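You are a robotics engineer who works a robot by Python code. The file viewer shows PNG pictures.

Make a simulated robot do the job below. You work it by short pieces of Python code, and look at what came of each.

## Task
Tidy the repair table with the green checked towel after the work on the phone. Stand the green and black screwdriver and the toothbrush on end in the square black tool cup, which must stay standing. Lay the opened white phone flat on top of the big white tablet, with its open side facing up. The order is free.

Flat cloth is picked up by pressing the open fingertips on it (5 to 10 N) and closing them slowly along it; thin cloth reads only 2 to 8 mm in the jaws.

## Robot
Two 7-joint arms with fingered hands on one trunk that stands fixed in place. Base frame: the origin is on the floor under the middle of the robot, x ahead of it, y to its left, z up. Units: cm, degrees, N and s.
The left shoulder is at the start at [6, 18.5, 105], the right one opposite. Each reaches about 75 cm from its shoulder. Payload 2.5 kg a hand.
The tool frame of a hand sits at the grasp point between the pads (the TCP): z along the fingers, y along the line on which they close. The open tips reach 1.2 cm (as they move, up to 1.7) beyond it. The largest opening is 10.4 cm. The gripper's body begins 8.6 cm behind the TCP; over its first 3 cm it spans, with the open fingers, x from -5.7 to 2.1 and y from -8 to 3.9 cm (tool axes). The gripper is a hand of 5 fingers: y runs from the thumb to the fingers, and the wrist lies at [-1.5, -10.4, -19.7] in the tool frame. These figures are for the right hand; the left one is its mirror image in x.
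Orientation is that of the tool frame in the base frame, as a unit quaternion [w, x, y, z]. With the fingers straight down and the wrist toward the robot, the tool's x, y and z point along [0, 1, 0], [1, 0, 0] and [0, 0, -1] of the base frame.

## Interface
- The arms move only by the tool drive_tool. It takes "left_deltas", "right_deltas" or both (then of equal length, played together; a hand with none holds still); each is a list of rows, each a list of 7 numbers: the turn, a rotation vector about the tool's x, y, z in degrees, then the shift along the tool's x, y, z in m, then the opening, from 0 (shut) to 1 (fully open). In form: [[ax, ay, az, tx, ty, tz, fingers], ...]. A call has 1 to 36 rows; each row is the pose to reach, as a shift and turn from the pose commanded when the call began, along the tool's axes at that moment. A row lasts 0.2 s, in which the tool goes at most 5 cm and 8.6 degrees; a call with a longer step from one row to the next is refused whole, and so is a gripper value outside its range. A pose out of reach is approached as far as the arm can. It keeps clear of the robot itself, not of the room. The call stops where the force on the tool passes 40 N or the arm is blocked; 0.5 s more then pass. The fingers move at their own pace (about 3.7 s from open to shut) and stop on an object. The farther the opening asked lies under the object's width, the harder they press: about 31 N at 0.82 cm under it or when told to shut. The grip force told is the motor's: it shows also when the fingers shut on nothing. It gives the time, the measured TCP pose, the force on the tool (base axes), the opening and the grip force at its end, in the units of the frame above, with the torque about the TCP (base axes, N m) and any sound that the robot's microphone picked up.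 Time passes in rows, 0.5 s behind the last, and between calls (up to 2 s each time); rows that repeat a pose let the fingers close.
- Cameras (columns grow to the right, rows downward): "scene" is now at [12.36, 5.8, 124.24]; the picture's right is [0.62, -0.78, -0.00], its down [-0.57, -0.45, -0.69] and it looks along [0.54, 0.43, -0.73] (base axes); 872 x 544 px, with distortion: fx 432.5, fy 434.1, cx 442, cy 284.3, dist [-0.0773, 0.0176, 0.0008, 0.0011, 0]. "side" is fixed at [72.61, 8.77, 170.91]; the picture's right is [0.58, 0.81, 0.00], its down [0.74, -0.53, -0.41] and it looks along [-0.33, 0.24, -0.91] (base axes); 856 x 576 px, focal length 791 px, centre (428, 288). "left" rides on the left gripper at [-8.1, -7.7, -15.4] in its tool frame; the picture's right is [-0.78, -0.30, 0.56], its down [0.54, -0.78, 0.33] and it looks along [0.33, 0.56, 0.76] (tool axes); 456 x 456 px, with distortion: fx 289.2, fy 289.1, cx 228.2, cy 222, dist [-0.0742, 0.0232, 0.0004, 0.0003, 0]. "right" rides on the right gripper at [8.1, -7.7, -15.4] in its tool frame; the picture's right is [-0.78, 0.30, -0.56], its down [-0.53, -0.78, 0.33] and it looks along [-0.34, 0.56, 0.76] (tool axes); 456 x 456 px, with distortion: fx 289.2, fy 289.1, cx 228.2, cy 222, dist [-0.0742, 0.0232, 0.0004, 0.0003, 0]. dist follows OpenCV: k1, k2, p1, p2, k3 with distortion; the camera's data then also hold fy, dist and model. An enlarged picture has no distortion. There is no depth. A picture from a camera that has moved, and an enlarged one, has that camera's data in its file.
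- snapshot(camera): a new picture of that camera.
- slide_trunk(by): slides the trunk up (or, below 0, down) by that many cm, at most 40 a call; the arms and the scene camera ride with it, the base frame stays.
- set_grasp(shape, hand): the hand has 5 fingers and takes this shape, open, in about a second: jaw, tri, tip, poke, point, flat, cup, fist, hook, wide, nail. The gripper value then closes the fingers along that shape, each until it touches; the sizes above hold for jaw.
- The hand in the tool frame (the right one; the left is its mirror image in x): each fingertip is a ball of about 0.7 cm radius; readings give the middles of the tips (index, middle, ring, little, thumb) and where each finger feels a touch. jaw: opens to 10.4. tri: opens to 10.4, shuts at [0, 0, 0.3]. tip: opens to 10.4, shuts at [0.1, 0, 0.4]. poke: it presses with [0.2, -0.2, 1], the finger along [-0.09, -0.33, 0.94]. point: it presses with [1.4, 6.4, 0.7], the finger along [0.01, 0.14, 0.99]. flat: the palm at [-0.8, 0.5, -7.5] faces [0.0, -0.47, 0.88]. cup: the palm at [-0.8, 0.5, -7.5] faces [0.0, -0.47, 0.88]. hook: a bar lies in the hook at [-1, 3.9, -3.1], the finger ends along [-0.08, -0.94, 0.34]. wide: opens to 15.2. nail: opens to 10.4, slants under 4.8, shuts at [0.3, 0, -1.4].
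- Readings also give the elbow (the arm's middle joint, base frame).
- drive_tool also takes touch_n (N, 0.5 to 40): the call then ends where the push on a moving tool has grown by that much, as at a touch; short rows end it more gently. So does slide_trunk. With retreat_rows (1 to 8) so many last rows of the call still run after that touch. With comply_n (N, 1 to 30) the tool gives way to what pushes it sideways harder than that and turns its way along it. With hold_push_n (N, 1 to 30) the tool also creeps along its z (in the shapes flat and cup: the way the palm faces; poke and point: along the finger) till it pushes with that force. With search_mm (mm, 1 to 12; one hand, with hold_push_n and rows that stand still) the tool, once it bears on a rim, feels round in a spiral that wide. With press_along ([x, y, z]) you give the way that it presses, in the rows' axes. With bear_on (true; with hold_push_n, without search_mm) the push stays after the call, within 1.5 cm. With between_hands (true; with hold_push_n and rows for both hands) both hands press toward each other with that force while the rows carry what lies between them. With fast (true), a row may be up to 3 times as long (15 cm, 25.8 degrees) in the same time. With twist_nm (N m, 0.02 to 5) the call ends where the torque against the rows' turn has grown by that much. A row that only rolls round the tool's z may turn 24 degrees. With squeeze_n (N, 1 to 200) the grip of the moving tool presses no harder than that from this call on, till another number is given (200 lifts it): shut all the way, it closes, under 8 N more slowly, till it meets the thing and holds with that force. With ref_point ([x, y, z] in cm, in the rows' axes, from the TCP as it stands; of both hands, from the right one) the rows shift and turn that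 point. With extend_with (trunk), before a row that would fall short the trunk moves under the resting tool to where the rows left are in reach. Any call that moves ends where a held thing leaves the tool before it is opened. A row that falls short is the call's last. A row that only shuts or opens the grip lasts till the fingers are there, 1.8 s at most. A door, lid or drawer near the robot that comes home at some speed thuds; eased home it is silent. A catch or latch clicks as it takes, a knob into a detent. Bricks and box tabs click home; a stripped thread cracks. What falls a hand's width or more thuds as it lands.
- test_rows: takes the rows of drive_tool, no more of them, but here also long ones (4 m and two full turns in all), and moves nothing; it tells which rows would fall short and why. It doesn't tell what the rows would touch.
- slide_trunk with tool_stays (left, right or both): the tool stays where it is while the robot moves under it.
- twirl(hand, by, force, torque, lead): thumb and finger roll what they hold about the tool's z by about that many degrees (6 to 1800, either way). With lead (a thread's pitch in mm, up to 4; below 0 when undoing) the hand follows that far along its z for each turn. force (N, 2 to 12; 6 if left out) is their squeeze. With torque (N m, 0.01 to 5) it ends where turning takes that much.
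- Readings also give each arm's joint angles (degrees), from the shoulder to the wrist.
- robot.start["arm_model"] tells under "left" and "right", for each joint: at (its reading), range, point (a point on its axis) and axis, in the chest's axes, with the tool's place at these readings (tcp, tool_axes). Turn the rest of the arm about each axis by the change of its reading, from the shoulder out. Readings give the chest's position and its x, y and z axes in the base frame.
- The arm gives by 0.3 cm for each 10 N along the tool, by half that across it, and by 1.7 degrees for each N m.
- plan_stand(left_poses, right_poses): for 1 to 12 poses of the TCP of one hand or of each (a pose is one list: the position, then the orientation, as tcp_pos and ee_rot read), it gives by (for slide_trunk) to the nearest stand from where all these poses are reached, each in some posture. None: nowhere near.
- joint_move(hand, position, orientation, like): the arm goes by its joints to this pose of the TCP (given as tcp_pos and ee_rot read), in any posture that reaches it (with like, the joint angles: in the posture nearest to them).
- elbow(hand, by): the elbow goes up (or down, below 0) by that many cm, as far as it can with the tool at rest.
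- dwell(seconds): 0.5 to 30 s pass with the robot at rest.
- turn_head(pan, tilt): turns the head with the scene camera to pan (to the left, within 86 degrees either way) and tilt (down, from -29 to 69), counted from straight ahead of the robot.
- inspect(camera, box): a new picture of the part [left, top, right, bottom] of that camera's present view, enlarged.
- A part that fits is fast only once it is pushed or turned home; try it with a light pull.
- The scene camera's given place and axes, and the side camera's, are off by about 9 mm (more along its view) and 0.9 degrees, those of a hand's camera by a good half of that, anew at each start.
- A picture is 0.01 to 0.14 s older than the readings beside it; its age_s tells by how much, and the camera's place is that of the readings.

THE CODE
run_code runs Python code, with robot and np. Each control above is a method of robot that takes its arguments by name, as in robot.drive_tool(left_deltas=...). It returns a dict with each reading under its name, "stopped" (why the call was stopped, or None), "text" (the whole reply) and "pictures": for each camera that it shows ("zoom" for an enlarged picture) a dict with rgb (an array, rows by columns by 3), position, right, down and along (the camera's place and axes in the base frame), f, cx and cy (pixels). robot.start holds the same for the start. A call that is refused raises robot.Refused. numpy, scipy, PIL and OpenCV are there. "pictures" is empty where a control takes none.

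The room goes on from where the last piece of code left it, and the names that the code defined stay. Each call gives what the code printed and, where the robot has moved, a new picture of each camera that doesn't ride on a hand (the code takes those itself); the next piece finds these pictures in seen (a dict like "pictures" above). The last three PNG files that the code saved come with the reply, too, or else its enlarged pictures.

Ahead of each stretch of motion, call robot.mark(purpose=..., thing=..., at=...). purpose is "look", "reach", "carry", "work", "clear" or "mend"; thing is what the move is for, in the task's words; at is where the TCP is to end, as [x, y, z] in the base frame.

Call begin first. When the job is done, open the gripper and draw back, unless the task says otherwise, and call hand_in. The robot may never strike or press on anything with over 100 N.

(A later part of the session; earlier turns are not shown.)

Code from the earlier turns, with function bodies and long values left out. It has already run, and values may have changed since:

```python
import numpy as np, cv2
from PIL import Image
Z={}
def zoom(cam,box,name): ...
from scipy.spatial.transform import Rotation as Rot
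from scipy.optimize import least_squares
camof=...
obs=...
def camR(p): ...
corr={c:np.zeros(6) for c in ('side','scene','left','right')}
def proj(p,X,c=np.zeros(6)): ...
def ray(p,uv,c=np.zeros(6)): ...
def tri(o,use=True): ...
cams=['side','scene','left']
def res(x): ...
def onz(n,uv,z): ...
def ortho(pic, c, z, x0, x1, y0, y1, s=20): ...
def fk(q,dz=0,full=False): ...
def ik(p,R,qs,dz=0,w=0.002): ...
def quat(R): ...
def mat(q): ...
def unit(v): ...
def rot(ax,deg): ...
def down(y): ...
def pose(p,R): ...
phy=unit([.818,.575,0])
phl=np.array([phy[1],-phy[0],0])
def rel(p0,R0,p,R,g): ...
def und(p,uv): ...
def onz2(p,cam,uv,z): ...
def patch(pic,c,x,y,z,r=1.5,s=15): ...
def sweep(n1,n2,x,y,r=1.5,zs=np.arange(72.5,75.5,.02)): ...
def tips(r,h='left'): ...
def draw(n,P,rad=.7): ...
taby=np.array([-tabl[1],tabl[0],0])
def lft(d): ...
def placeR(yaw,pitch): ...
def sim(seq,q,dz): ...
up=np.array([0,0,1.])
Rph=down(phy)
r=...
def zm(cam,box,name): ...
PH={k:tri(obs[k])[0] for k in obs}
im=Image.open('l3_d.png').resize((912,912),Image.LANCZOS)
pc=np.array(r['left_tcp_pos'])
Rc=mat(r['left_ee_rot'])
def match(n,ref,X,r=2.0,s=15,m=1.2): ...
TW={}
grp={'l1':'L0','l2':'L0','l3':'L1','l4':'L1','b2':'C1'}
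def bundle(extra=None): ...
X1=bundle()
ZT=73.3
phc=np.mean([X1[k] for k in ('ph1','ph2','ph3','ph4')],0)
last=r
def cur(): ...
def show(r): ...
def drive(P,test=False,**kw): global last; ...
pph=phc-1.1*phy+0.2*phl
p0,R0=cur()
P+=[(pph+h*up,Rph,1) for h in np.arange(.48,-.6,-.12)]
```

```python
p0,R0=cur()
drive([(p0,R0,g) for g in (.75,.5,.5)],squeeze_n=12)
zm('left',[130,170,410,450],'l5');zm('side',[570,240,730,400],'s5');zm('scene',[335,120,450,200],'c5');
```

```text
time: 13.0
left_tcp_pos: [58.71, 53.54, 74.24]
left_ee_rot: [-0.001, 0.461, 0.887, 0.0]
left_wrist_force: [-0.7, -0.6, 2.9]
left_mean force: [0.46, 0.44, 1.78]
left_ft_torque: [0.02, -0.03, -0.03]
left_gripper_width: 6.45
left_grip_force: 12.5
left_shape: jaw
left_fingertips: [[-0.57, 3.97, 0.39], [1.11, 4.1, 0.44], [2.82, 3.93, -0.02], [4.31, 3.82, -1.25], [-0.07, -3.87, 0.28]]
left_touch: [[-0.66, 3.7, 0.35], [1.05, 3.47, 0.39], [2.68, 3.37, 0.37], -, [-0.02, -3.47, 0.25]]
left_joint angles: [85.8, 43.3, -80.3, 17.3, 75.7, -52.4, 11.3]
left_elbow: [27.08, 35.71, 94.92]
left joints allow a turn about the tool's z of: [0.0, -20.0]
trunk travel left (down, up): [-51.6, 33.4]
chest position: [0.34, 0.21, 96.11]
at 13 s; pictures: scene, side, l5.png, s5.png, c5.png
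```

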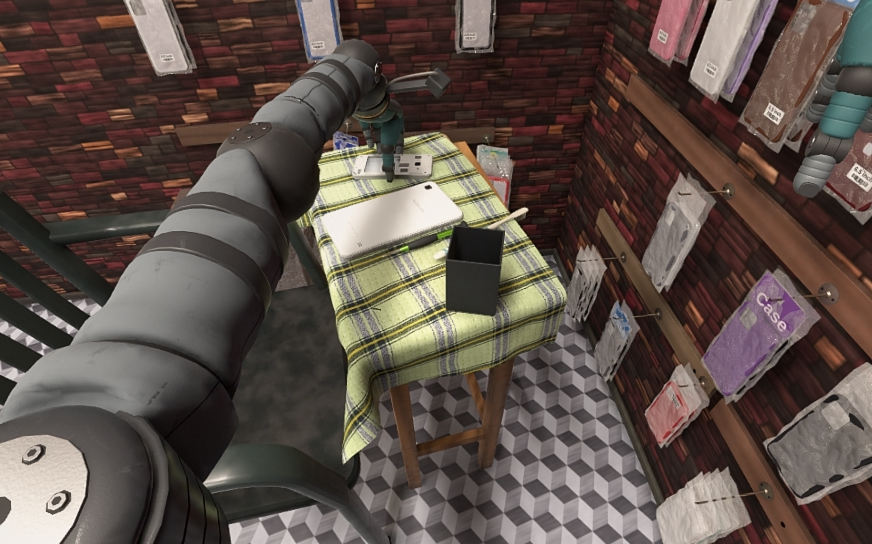

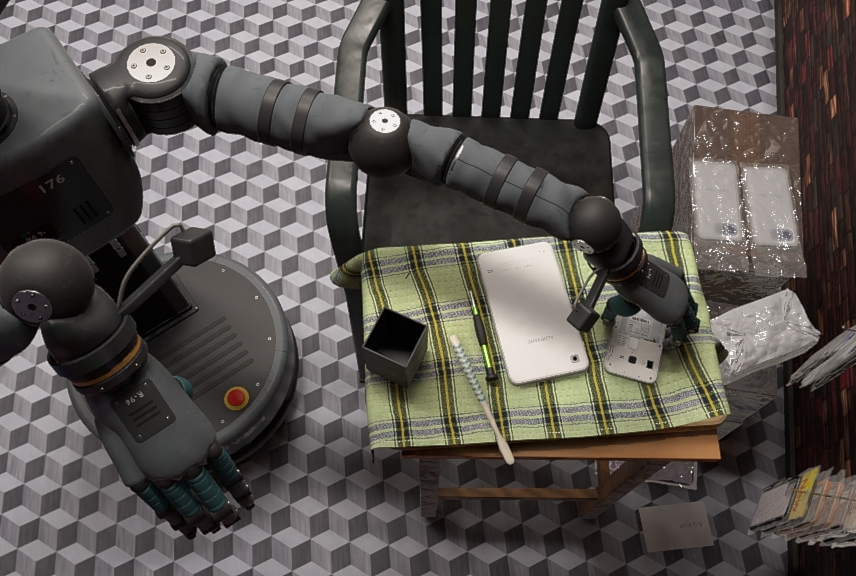

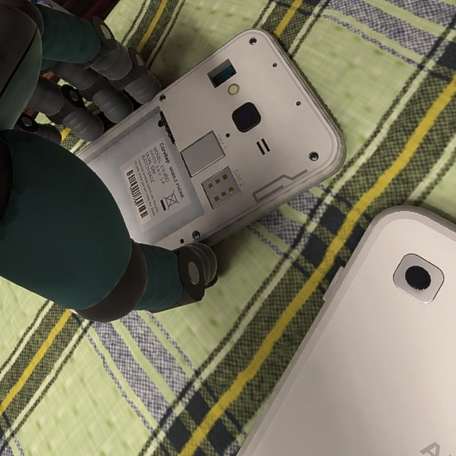

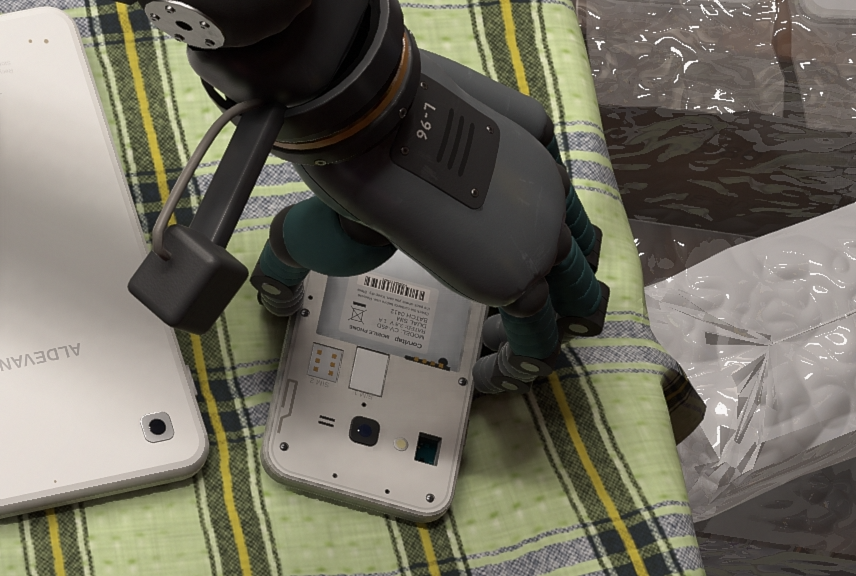

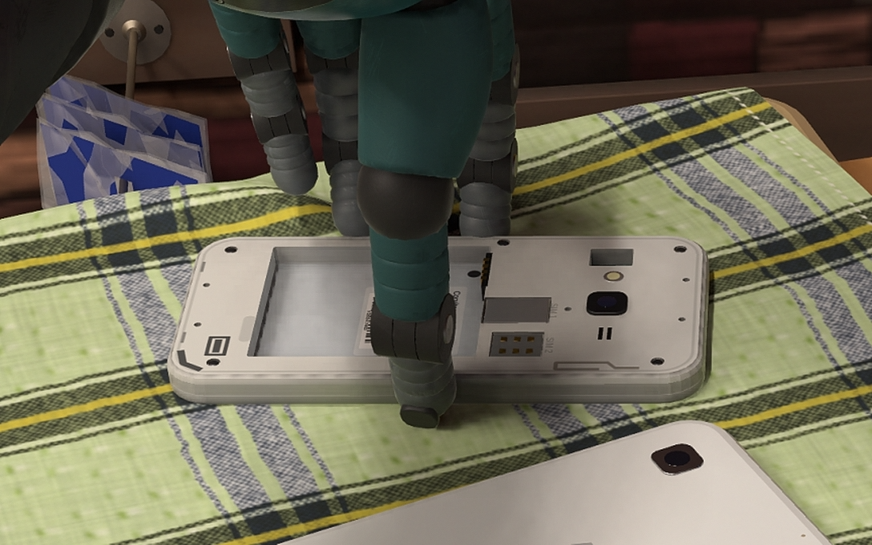

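```python
p0,R0=cur();grip_ph=(p0.copy(),R0.copy())
tabc=np.array([48.24,44.06,74.23])
robot.mark(purpose='carry',thing='opened white phone',at=[48.3,44.3,75.3])
drive([(p0+h*up-.15*h*phy,R0,.5) for h in (.2,.5,.9,1.3,1.7,2.0)])
zm('left',[130,170,410,450],'l5');zm('side',[570,240,750,450],'s5');zm('scene',[335,120,450,200],'c5');
```

```text
time: 14.9
left_tcp_pos: [58.55, 53.52, 76.2]
left_ee_rot: [0.0, 0.46, 0.888, 0.0]
left_wrist_force: [-1.0, -0.4, 0.3]
left_ft_torque: [0.04, -0.02, -0.01]
left_gripper_width: 4.84
left_grip_force: 0.0
left_shape: jaw
left_fingertips: [[-0.6, 3.21, 0.37], [1.09, 3.3, 0.3], [2.65, 3.32, -0.03], [4.29, 3.57, -1.15], [-0.07, -3.13, 0.2]]
left_joint angles: [87.9, 47.1, -81.1, 25.2, 73.3, -55.7, 15.8]
left_elbow: [26.03, 36.81, 95.69]
left joints allow a turn about the tool's z of: [10.0, -20.0]
trunk travel left (down, up): [-51.6, 33.4]
chest position: [0.38, 0.26, 96.11]
stopped in row 6 (left hand): the held thing left the tool; the commanded pose is now the measured one
at 15 s; pictures: scene, side, l5.png, s5.png, c5.png
```

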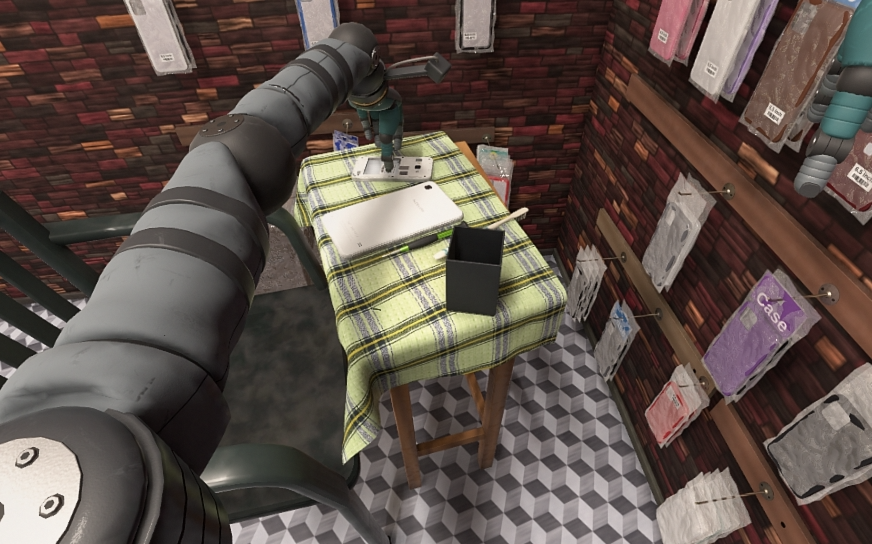

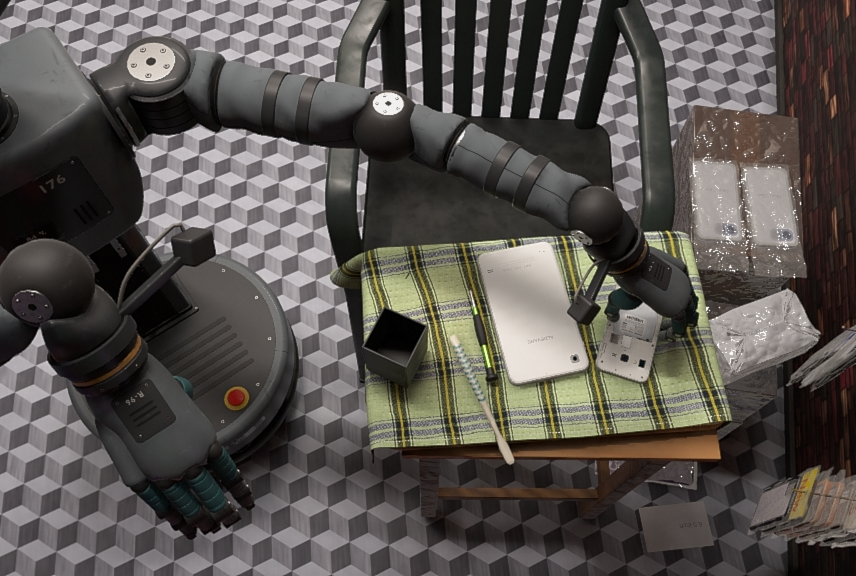

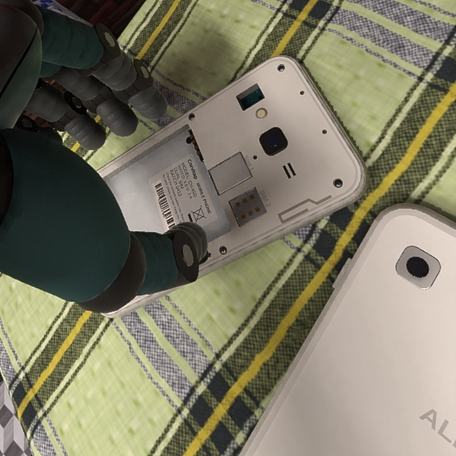

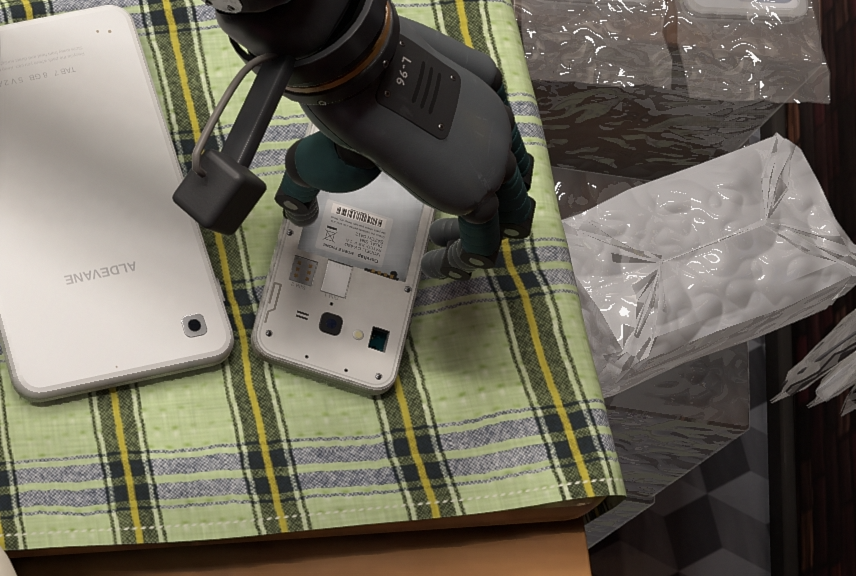

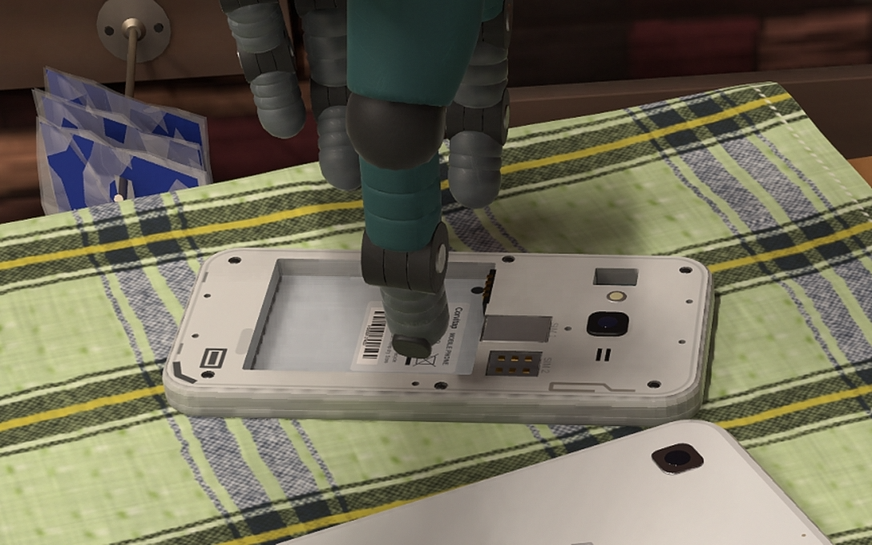

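```python
zm('side',[570,240,730,400],'s6')
pn,Rn=cur()
Z['l5g']=dict(Z['l5']);Z['l5g']['position']=Z['l5']['position']+grip_ph[0]-pn;camof['l5g']='left'
G={'ph3':{'s6':(430,497),'c5':(680,249),'l5g':(253,41)},'ph4':{'s6':(284,446),'c5':(657,361),'l5g':(314,156)},'ph5':{'s6':(305,313),'l5g':(196,236)},'ph6':{'s6':(462,381),'c5':(503,243),'l5g':(162,98)}}
for k,o in G.items():
    X,e=tri(o);print('gripped',k,X,(X-grip_ph[0])@grip_ph[1],e)
Z['l5g']['position']=Z['l5']['position']+np.array([58.74,53.57,74.19])-pn
G={'ph3':{'s6':(443,503),'c5':(683,239),'l5g':(248,31)},'ph4':{'s6':(299,446),'c5':(652,349),'l5g':(302,146)},'ph5':{'s6':(326,314),'l5g':(185,219)},'ph6':{'s6':(482,388),'c5':(508,228),'l5g':(158,85)}}
for k,o in G.items():
    X,e=tri(o);print('before',k,X,(X-[58.74,53.57,74.19])@grip_ph[1],e)
G={'ph3':{'s5':(378,376),'c5':(685,270),'l5':(282,68)},'ph4':{'s5':(269,334),'c5':(654,384),'l5':(338,183)},'ph5':{'c5':(441,386),'l5':(223,250)},'ph6':{'s5':(407,288),'c5':(508,259),'l5':(191,117)}}
N={}
for k,o in G.items():
    X,e=tri(o);N[k]=X;print('now',k,X,(X-pn)@Rn,e)
zm('left',[170,190,270,290],'f1');zm('left',[200,280,280,360],'f2');zm('side',[640,305,700,350],'f3')
for n in ('f1','f2','f3'): draw(n,tips(last))
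```

```text
gripped ph3 [64.52 50.49 74.05] [-5.83  3.    0.18] [0.17 0.12 0.27]
gripped ph4 [59.99 47.45 74.17] [-5.71 -2.45  0.07] [0.21 0.08 0.27]
gripped ph5 [56.22 52.91 71.17] [ 0.91 -2.39  3.07] [0.04 0.04]
gripped ph6 [61.93 54.48 74.  ] [-1.08  3.18  0.24] [0.13 0.12 0.24]
before ph3 [64.97 50.76 74.05] [-5.88  3.48  0.12] [0.14 0.11 0.23]
before ph4 [60.31 47.9  74.17] [-5.54 -1.97  0.01] [0.2  0.08 0.25]
before ph5 [56.86 53.15 72.01] [ 0.73 -1.78  2.18] [0.06 0.06]
before ph6 [62.56 54.87 74.  ] [-1.13  3.88  0.19] [0.14 0.13 0.25]
now ph3 [63.79 49.71 74.12] [-6.14  2.09  2.08] [0.09 0.07 0.14]
now ph4 [59.21 46.93 74.13] [-5.77 -3.26  2.07] [0.1  0.06 0.13]
now ph5 [55.83 50.99 74.21] [-0.5  -3.68  1.99] [0.06 0.06]
now ph6 [61.35 53.78 74.13] [-1.4   2.44  2.07] [0.08 0.04 0.12]
at 16 s; pictures: f1_d.png, f2_d.png, f3_d.png
```

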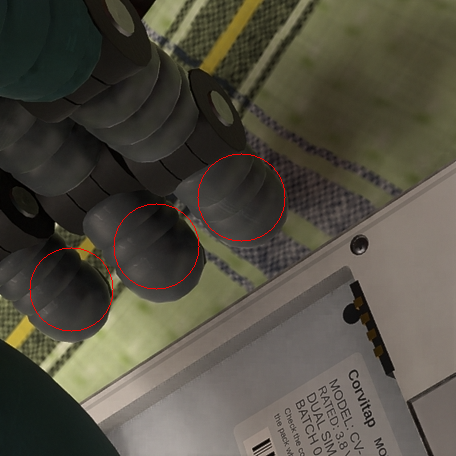

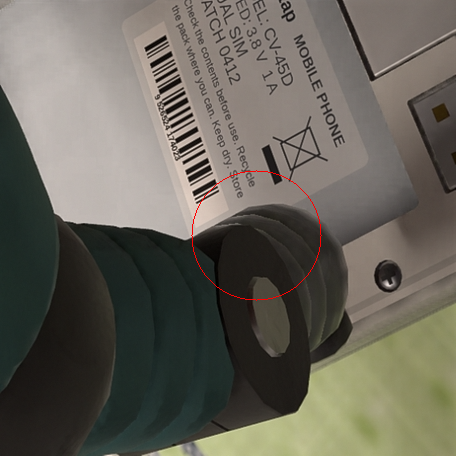

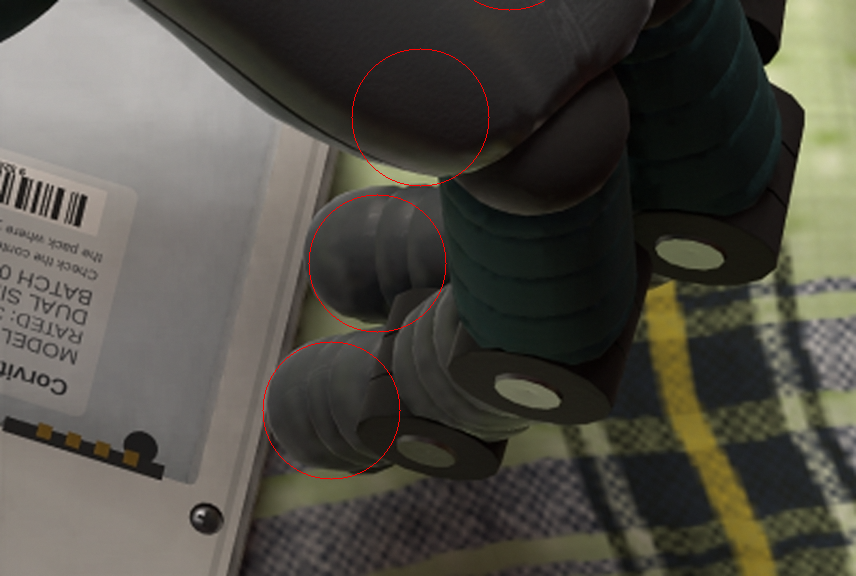

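```python
phc2=pn+Rn@np.array([-.18,-.72,0]);phc2[2]=74.1
Rph2=rot(up,1.0)@down(phy);phy2=Rph2[:,1].copy()
Rph2=Rph2@rot([1,0,0],-1.1)
print(phc2,Rph2@[0,-3.9,0])
robot.mark(purpose='mend',thing='opened white phone',at=[float(v) for v in phc2])
last=robot.set_grasp(shape='tri',hand='left');show(last)
p0,R0=cur();t=phc2+1.4*up
drive([(p0+(t-p0)*f,Rph2,.75) for f in (.25,.5,.75,1,1)])
zm('left',[150,200,350,400],'l5');zm('side',[570,270,720,390],'s5');zm('scene',[335,120,450,200],'c5');
```

```text
[58.07 52.96 74.1 ] [-3.15 -2.3  -0.07]
time: 16.7
left_tcp_pos: [58.57, 53.51, 76.18]
left_ee_rot: [0.0, 0.46, 0.888, 0.0]
left_wrist_force: [-0.9, 0.2, 0.2]
left_ft_torque: [-0.01, 0.01, -0.04]
left_gripper_width: 10.31
left_grip_force: 0.1
left_shape: tri
left_fingertips: [[-0.9, 5.35, 0.39], [0.91, 5.93, 0.33], [2.53, -0.71, -5.27], [3.74, -0.86, -5.72], [-0.06, -5.88, 0.23]]
left_joint angles: [87.9, 47.1, -81.1, 25.2, 73.3, -55.7, 15.9]
left_elbow: [26.03, 36.81, 95.69]
trunk travel left (down, up): [-51.6, 33.4]
chest position: [0.39, 0.26, 96.11]
time: 18.6
left_tcp_pos: [57.97, 52.68, 75.56]
left_ee_rot: [0.004, 0.454, 0.891, 0.008]
left_wrist_force: [-0.3, 0.3, 0.4]
left_ft_torque: [0.01, -0.02, 0.01]
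left_gripper_width: 7.94
left_grip_force: 0.0
left_shape: tri
left_fingertips: [[-0.83, 4.61, 0.45], [0.94, 4.57, 0.39], [2.43, -0.68, -5.46], [3.7, -0.75, -6.19], [0.0, -4.68, 0.38]]
left_joint angles: [86.2, 53.3, -82.9, 38.6, 69.6, -55.3, 26.1]
left_elbow: [23.43, 38.9, 95.34]
left joints allow a turn about the tool's z of: [20.0, -30.0]
trunk travel left (down, up): [-51.6, 33.4]
chest position: [0.38, 0.26, 96.11]
at 19 s; pictures: scene, side, l5.png, s5.png, c5.png
```

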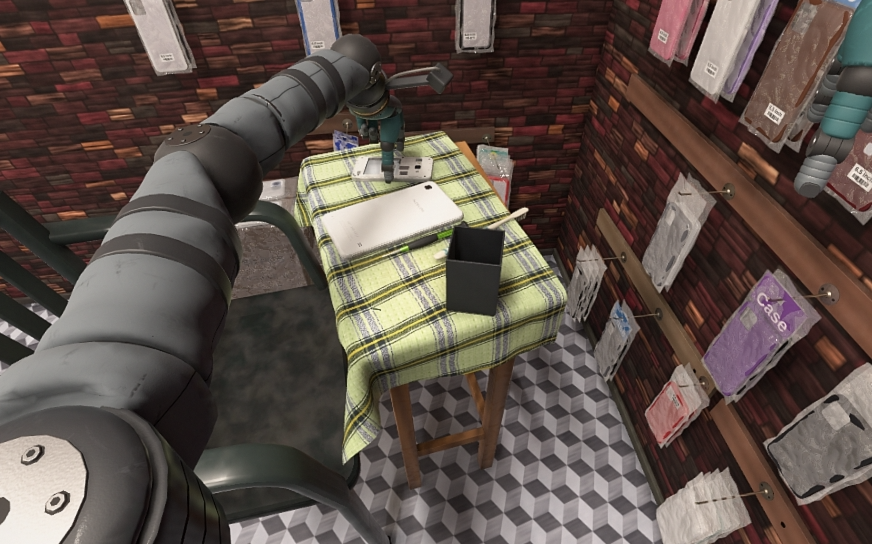

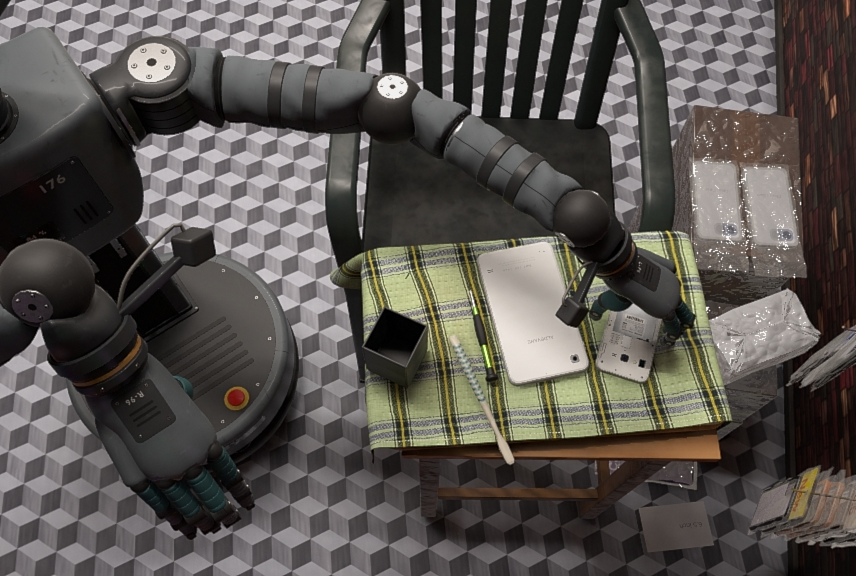

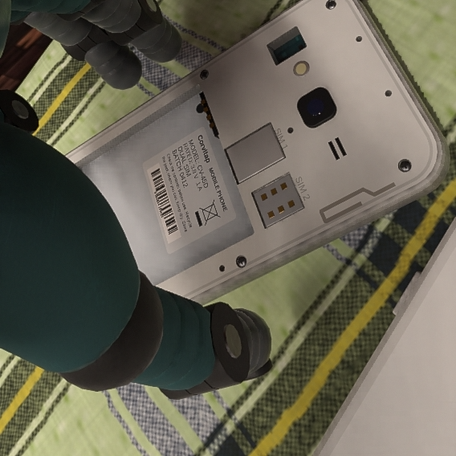

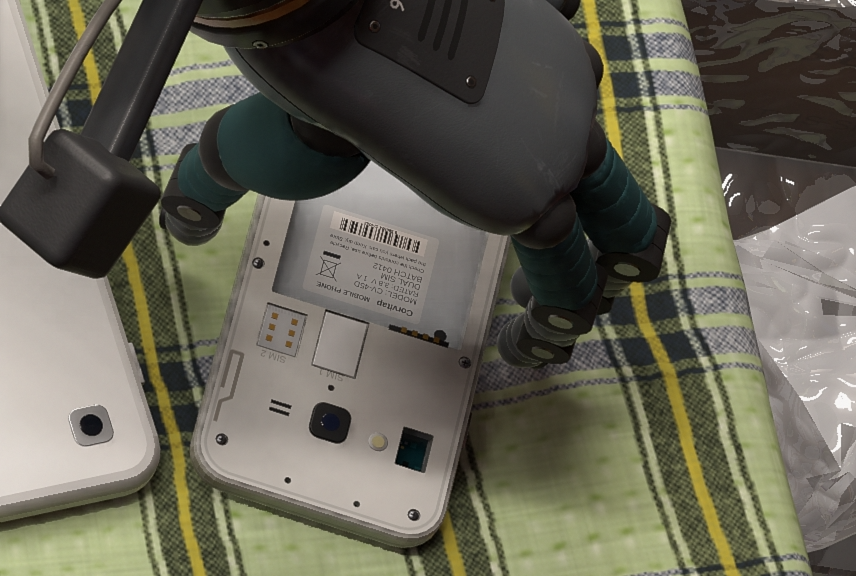

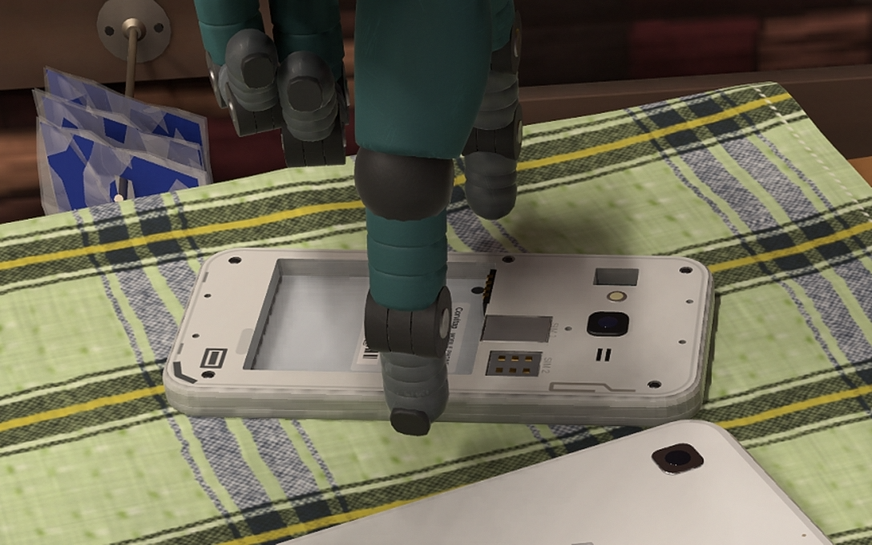

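```python
pn,Rn=cur()
G={'ph3':{'s5':(413,515),'c5':(685,270),'l5':(330,4)},'ph4':{'s5':(222,439),'c5':(654,384),'l5':(404,165)},'ph5':{'s5':(258,263),'c5':(441,386),'l5':(241,261)},'ph6':{'s5':(464,362),'c5':(508,259),'l5':(205,74)}}
for k,o in G.items():
    X,e=tri(o);N[k]=X;print('now',k,X,(X-pn)@Rn,e)
yo=np.mean([(N[k]-pn)@phy2 for k in N]);print(yo,'(in the first grip this read +0.27 when centred)')
t=pn+(yo-.2)*phy2
Rg=down(phy2)@rot([1,0,0],-.7)
P=[(np.r_[t[:2],z],Rg,.72) for z in (75.3,75.0,74.7,74.5,74.38,74.26,74.16,74.06,73.96,73.86,73.76,73.66)]
drive(P,touch_n=3.5)
zm('left',[150,200,350,400],'l6');zm('side',[570,270,720,390],'s6');zm('scene',[335,120,450,200],'c6');
```

```text
now ph3 [63.88 49.78 74.1 ] [-5.82  3.05  1.51] [0.01 0.05 0.06]
now ph4 [59.26 46.98 74.11] [-5.37 -2.33  1.41] [0.04 0.04 0.07]
now ph5 [55.96 51.16 74.08] [-0.05 -2.54  1.44] [0.03 0.03 0.06]
now ph6 [61.45 53.83 74.09] [-1.11  3.46  1.53] [0.03 0.05 0.08]
0.4294239798576921 (in the first grip this read +0.27 when centred)
time: 21.1
left_tcp_pos: [58.14, 52.89, 74.19]
left_ee_rot: [0.001, 0.453, 0.891, 0.003]
left_wrist_force: [0.4, 0.8, 1.0]
left_ft_torque: [0.0, -0.03, -0.01]
left_gripper_width: 7.58
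left_grip_force: 0.2
left_shape: tri
left_fingertips: [[-0.96, 4.4, 0.39], [0.85, 4.41, 0.38], [2.43, -0.68, -5.46], [3.7, -0.75, -6.19], [0.03, -4.48, 0.28]]
left_joint angles: [84.6, 50.9, -81.9, 33.9, 70.8, -53.9, 23.5]
left_elbow: [24.4, 38.26, 94.55]
left joints allow a turn about the tool's z of: [10.0, -30.0]
trunk travel left (down, up): [-51.6, 33.4]
chest position: [0.37, 0.25, 96.1]
stopped in row 10 (left hand): the force on the tool changed by as much as was asked; the commanded pose now lies on the row's line, as far along as the tool got
at 21 s; pictures: scene, side, l6.png, s6.png, c6.png
```

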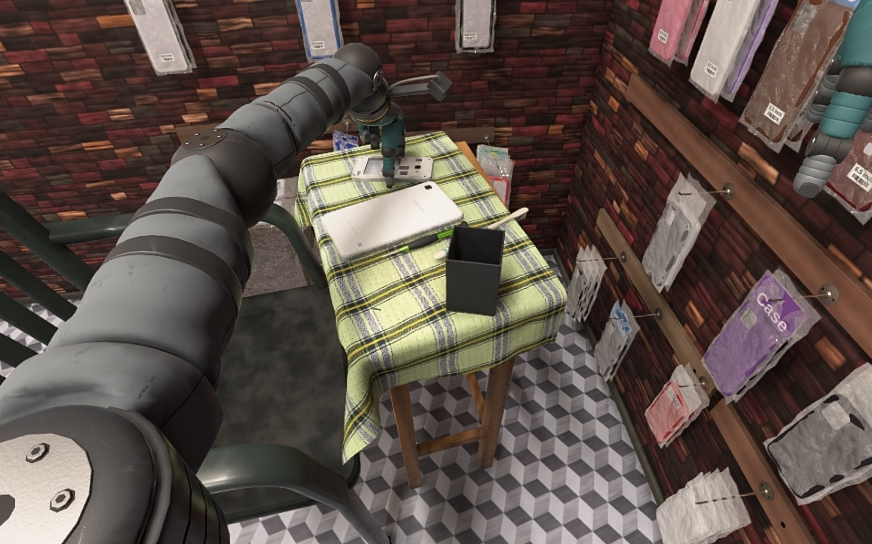

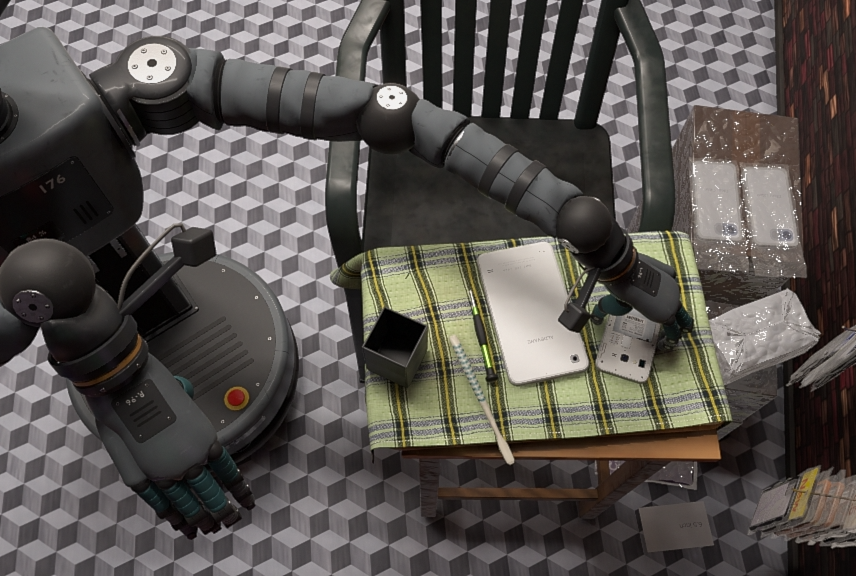

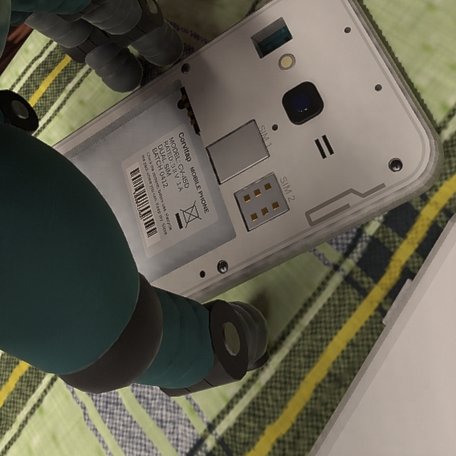

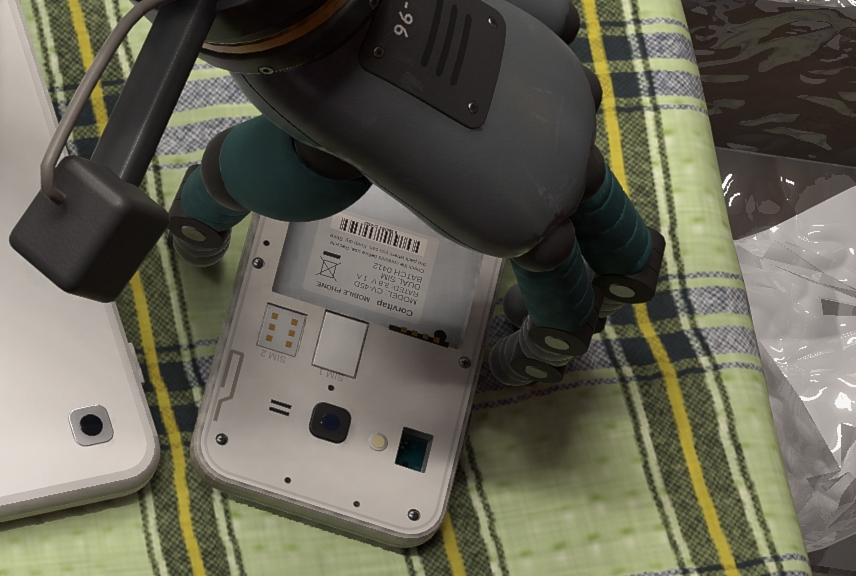

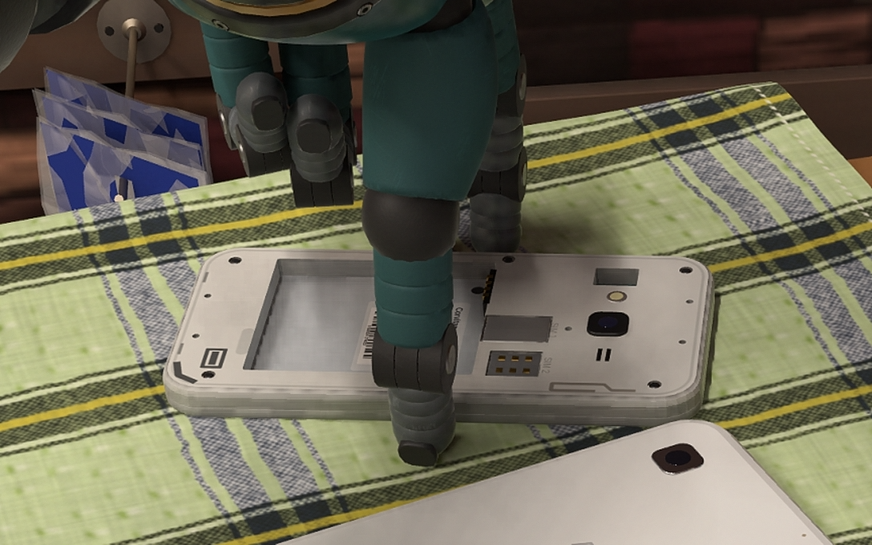

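```python
p0,R0=cur();R1=R0@rot([1,0,0],-.6);p1=p0-.13*up
drive([(p1,R1,.72)]+[(p1,R1,.55)]*6,squeeze_n=7)
zm('left',[150,200,350,400],'l6');zm('side',[570,270,720,390],'s6');zm('scene',[335,120,450,200],'c6');
```

```text
time: 23.3
left_tcp_pos: [57.99, 52.88, 74.22]
left_ee_rot: [0.003, 0.454, 0.891, 0.007]
left_wrist_force: [-1.6, -0.6, 2.9]
left_mean force: [-0.66, -0.74, 2.7]
left_ft_torque: [-0.1, 0.15, 0.02]
left_gripper_width: 6.36
left_grip_force: 7.0
left_shape: tri
left_fingertips: [[-0.8, 3.62, 0.44], [0.87, 3.72, 0.28], [2.49, -0.66, -6.37], [3.67, -0.57, -6.98], [-0.04, -4.37, 0.3]]
left_touch: [[-0.8, 3.12, 0.34], [0.95, 3.05, 0.39], -, -, [0.01, -3.85, 0.32]]
left_joint angles: [84.3, 52.0, -82.2, 36.0, 70.1, -53.6, 25.0]
left_elbow: [24.15, 38.52, 94.76]
left joints allow a turn about the tool's z of: [10.0, -30.0]
trunk travel left (down, up): [-51.6, 33.4]
chest position: [0.33, 0.22, 96.11]
at 23 s; pictures: scene, side, l6.png, s6.png, c6.png
```

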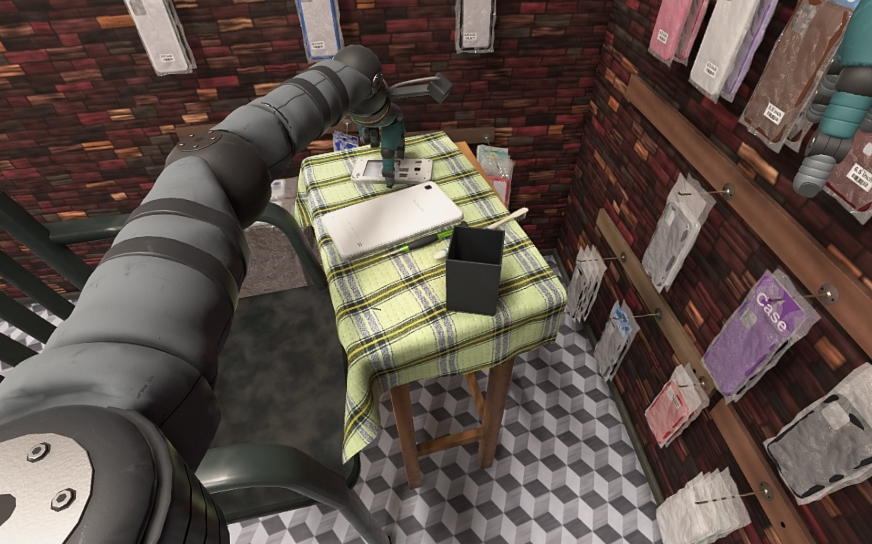

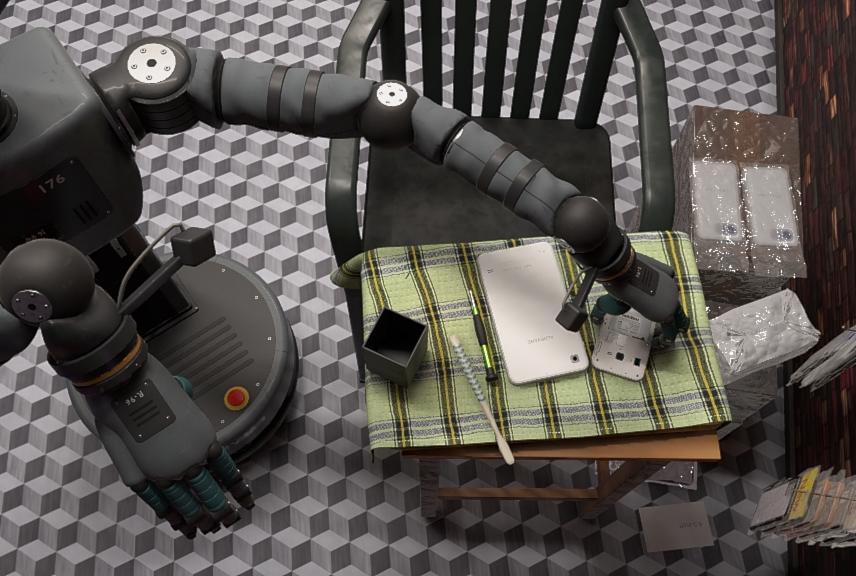

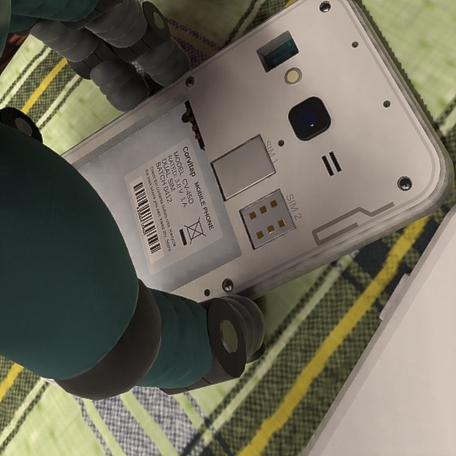

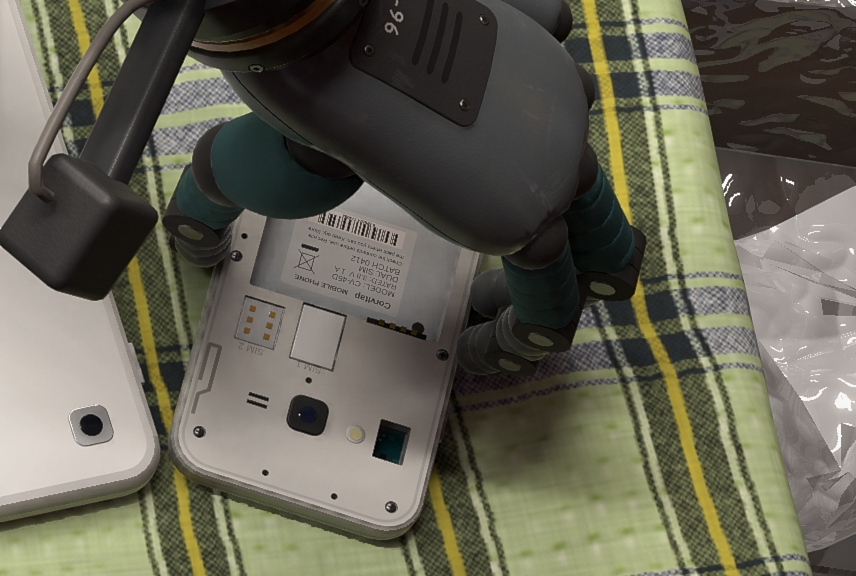

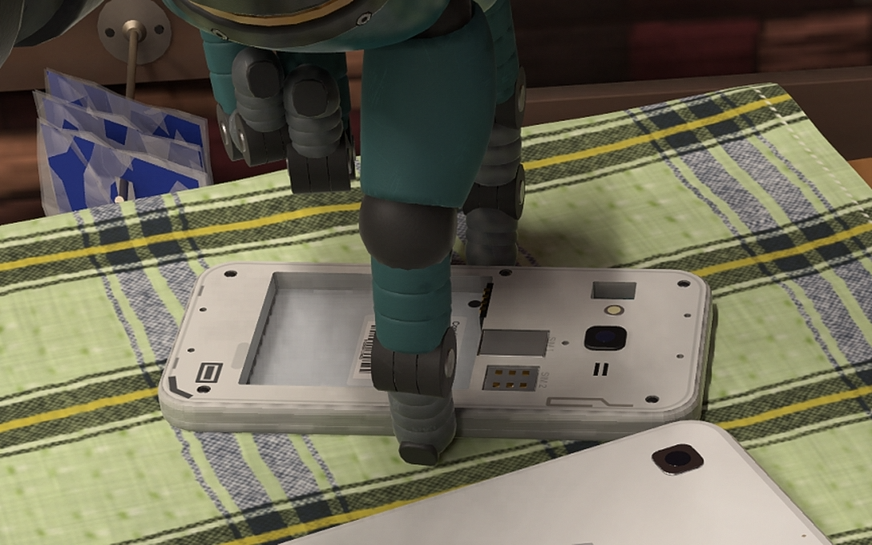

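```python
p0,R0=cur();grip_ph=(p0.copy(),R0.copy())
robot.mark(purpose='carry',thing='opened white phone',at=[48.4,44.6,75.3])
drive([(p0+h*up,R0,.55) for h in (.25,.6,1.1,1.6,1.9)])
zm('left',[150,200,350,400],'l7');zm('side',[570,270,720,390],'s7');zm('scene',[335,120,450,200],'c7');
```

```text
time: 24.6
left_tcp_pos: [58.07, 52.92, 76.06]
left_ee_rot: [0.005, 0.454, 0.891, 0.009]
left_wrist_force: [0.9, 0.3, -0.2]
left_ft_torque: [-0.03, 0.02, -0.01]
left_gripper_width: 6.37
left_grip_force: 7.3
left_shape: tri
left_fingertips: [[-0.8, 3.62, 0.44], [0.87, 3.72, 0.28], [2.53, -0.43, -6.56], [3.78, -0.64, -7.13], [-0.02, -4.29, 0.33]]
left_touch: [[-0.74, 3.14, 0.39], [0.86, 3.15, 0.33], -, -, [-0.04, -3.83, 0.29]]
left_joint angles: [86.5, 52.4, -81.7, 36.8, 69.2, -55.8, 24.7]
left_elbow: [24.11, 38.69, 95.34]
left joints allow a turn about the tool's z of: [20.0, -30.0]
trunk travel left (down, up): [-51.6, 33.4]
chest position: [0.39, 0.27, 96.11]
at 25 s; pictures: scene, side, l7.png, s7.png, c7.png
```

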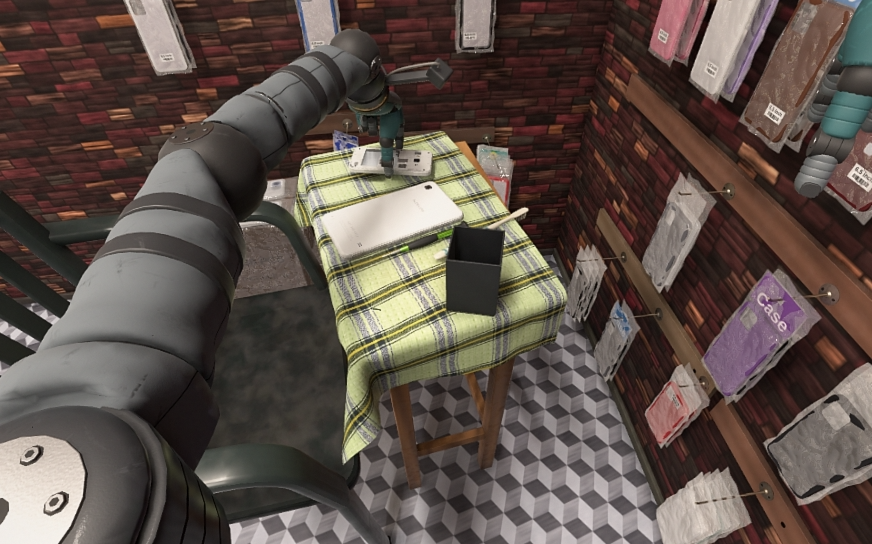

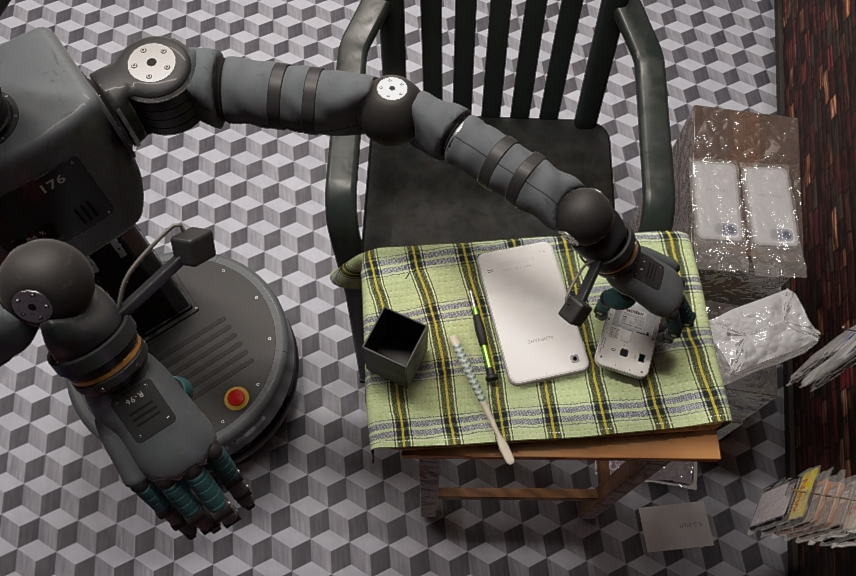

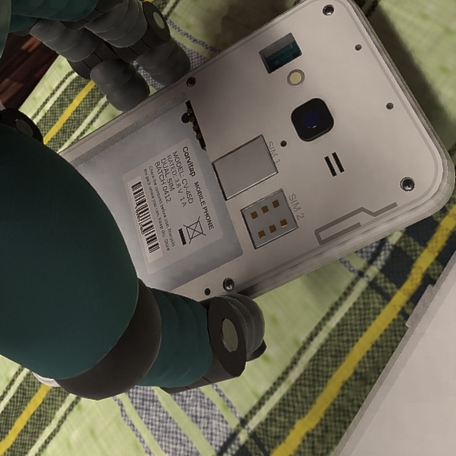

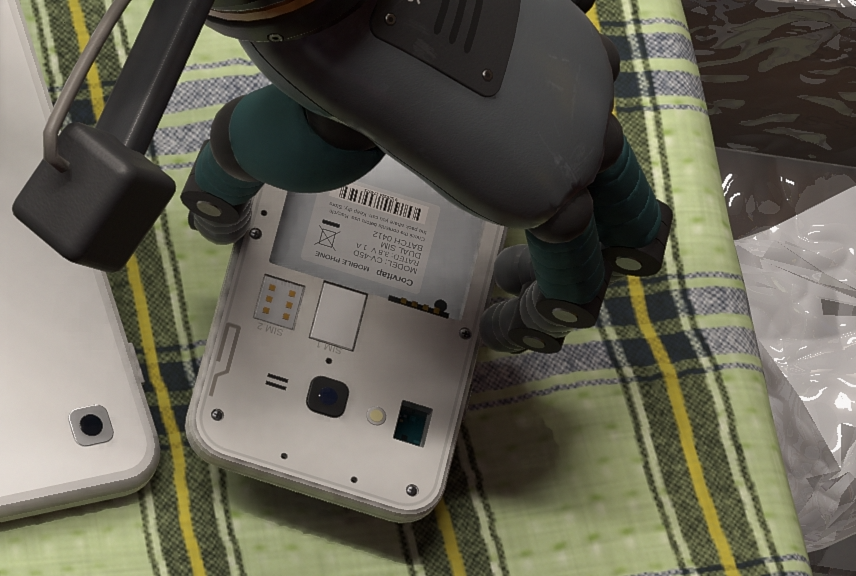

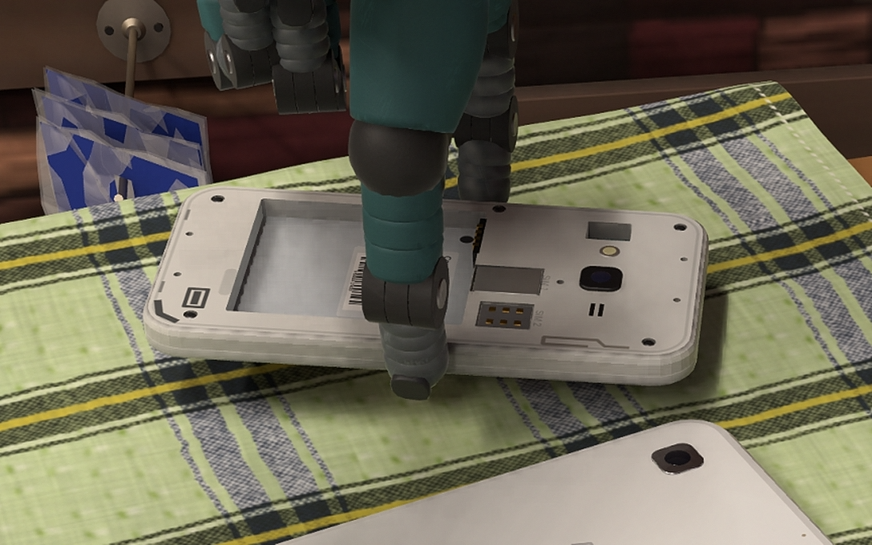

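```python
def ease(n): t=np.arange(1,n+1)/n;return .5-.5*np.cos(np.pi*t)
def slerp(R0,R1,f): return R0@Rot.from_rotvec(Rot.from_matrix(R0.T@R1).as_rotvec()*f).as_matrix()
p0,R0=cur()
Rt=down(taby)@rot([1,0,0],-.9)
pt=tabc+.55*taby;pt[2]=75.3
P=[]
for f in ease(11):
    p=p0+(pt-p0)*f;p[2]=p0[2]+(75.95-p0[2])*f+.8*np.sin(np.pi*f**.6);P.append((p,slerp(R0,Rt,f),.55))
drive(P,True)
r=drive(P)
if not r['stopped'] and r['left_grip_force']>3:
    p0,R0=cur()
    drive([(p0-h*up,R0,.55) for h in np.arange(.15,1.2,.12)],touch_n=2.5)
zm('left',[130,170,410,450],'l7');zm('side',[455,230,625,395],'s7');zm('scene',[315,165,475,270],'c7');
```

```text
every row is in reach
left fingertips at the last pose, as now bent (base frame): [[50.7, 47.5, 75.5], [49.1, 48.3, 75.6], [46.0, 45.0, 82.4], [44.8, 45.3, 82.9], [46.9, 40.6, 75.4]]
time: 27.7
left_tcp_pos: [48.44, 44.6, 75.73]
left_ee_rot: [0.0, 0.197, 0.98, 0.007]
left_wrist_force: [0.4, -0.5, -0.4]
left_ft_torque: [-0.01, 0.03, 0.0]
left_gripper_width: 6.37
left_grip_force: 7.1
left_shape: tri
left_fingertips: [[-0.8, 3.62, 0.44], [0.87, 3.72, 0.28], [2.53, -0.43, -6.56], [3.78, -0.64, -7.13], [-0.02, -4.29, 0.33]]
left_touch: [[-0.82, 3.08, 0.35], [0.94, 3.11, 0.22], -, -, [-0.01, -3.75, 0.25]]
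left_joint angles: [85.7, 67.4, -85.2, 89.3, 50.3, -89.9, 88.8]
left_elbow: [18.21, 42.49, 95.48]
left joints allow a turn about the tool's z of: [120.0, -70.0]
trunk travel left (down, up): [-51.6, 33.4]
chest position: [0.35, 0.25, 96.11]
time: 29.8
left_tcp_pos: [48.61, 44.55, 75.42]
left_ee_rot: [0.0, 0.199, 0.98, 0.006]
left_wrist_force: [-0.5, -0.3, 0.9]
left_ft_torque: [-0.08, -0.01, -0.02]
left_gripper_width: 6.3
left_grip_force: 7.2
left_shape: tri
left_fingertips: [[-0.8, 3.62, 0.44], [0.87, 3.72, 0.28], [2.53, -0.43, -6.56], [3.78, -0.64, -7.13], [-0.02, -4.29, 0.33]]
left_touch: [[-0.77, 3.05, 0.3], [0.92, 3.21, 0.42], -, -, [-0.12, -3.87, 0.36]]
left_joint angles: [84.8, 67.2, -85.2, 88.9, 50.1, -89.1, 89.0]
left_elbow: [18.57, 42.49, 94.91]
left joints allow a turn about the tool's z of: [120.0, -70.0]
trunk travel left (down, up): [-51.6, 33.4]
chest position: [0.33, 0.24, 96.11]
stopped in row 8 (left hand): the force on the tool changed by as much as was asked; the commanded pose now lies on the row's line, as far along as the tool got
at 30 s; pictures: scene, side, l7.png, s7.png, c7.png
```

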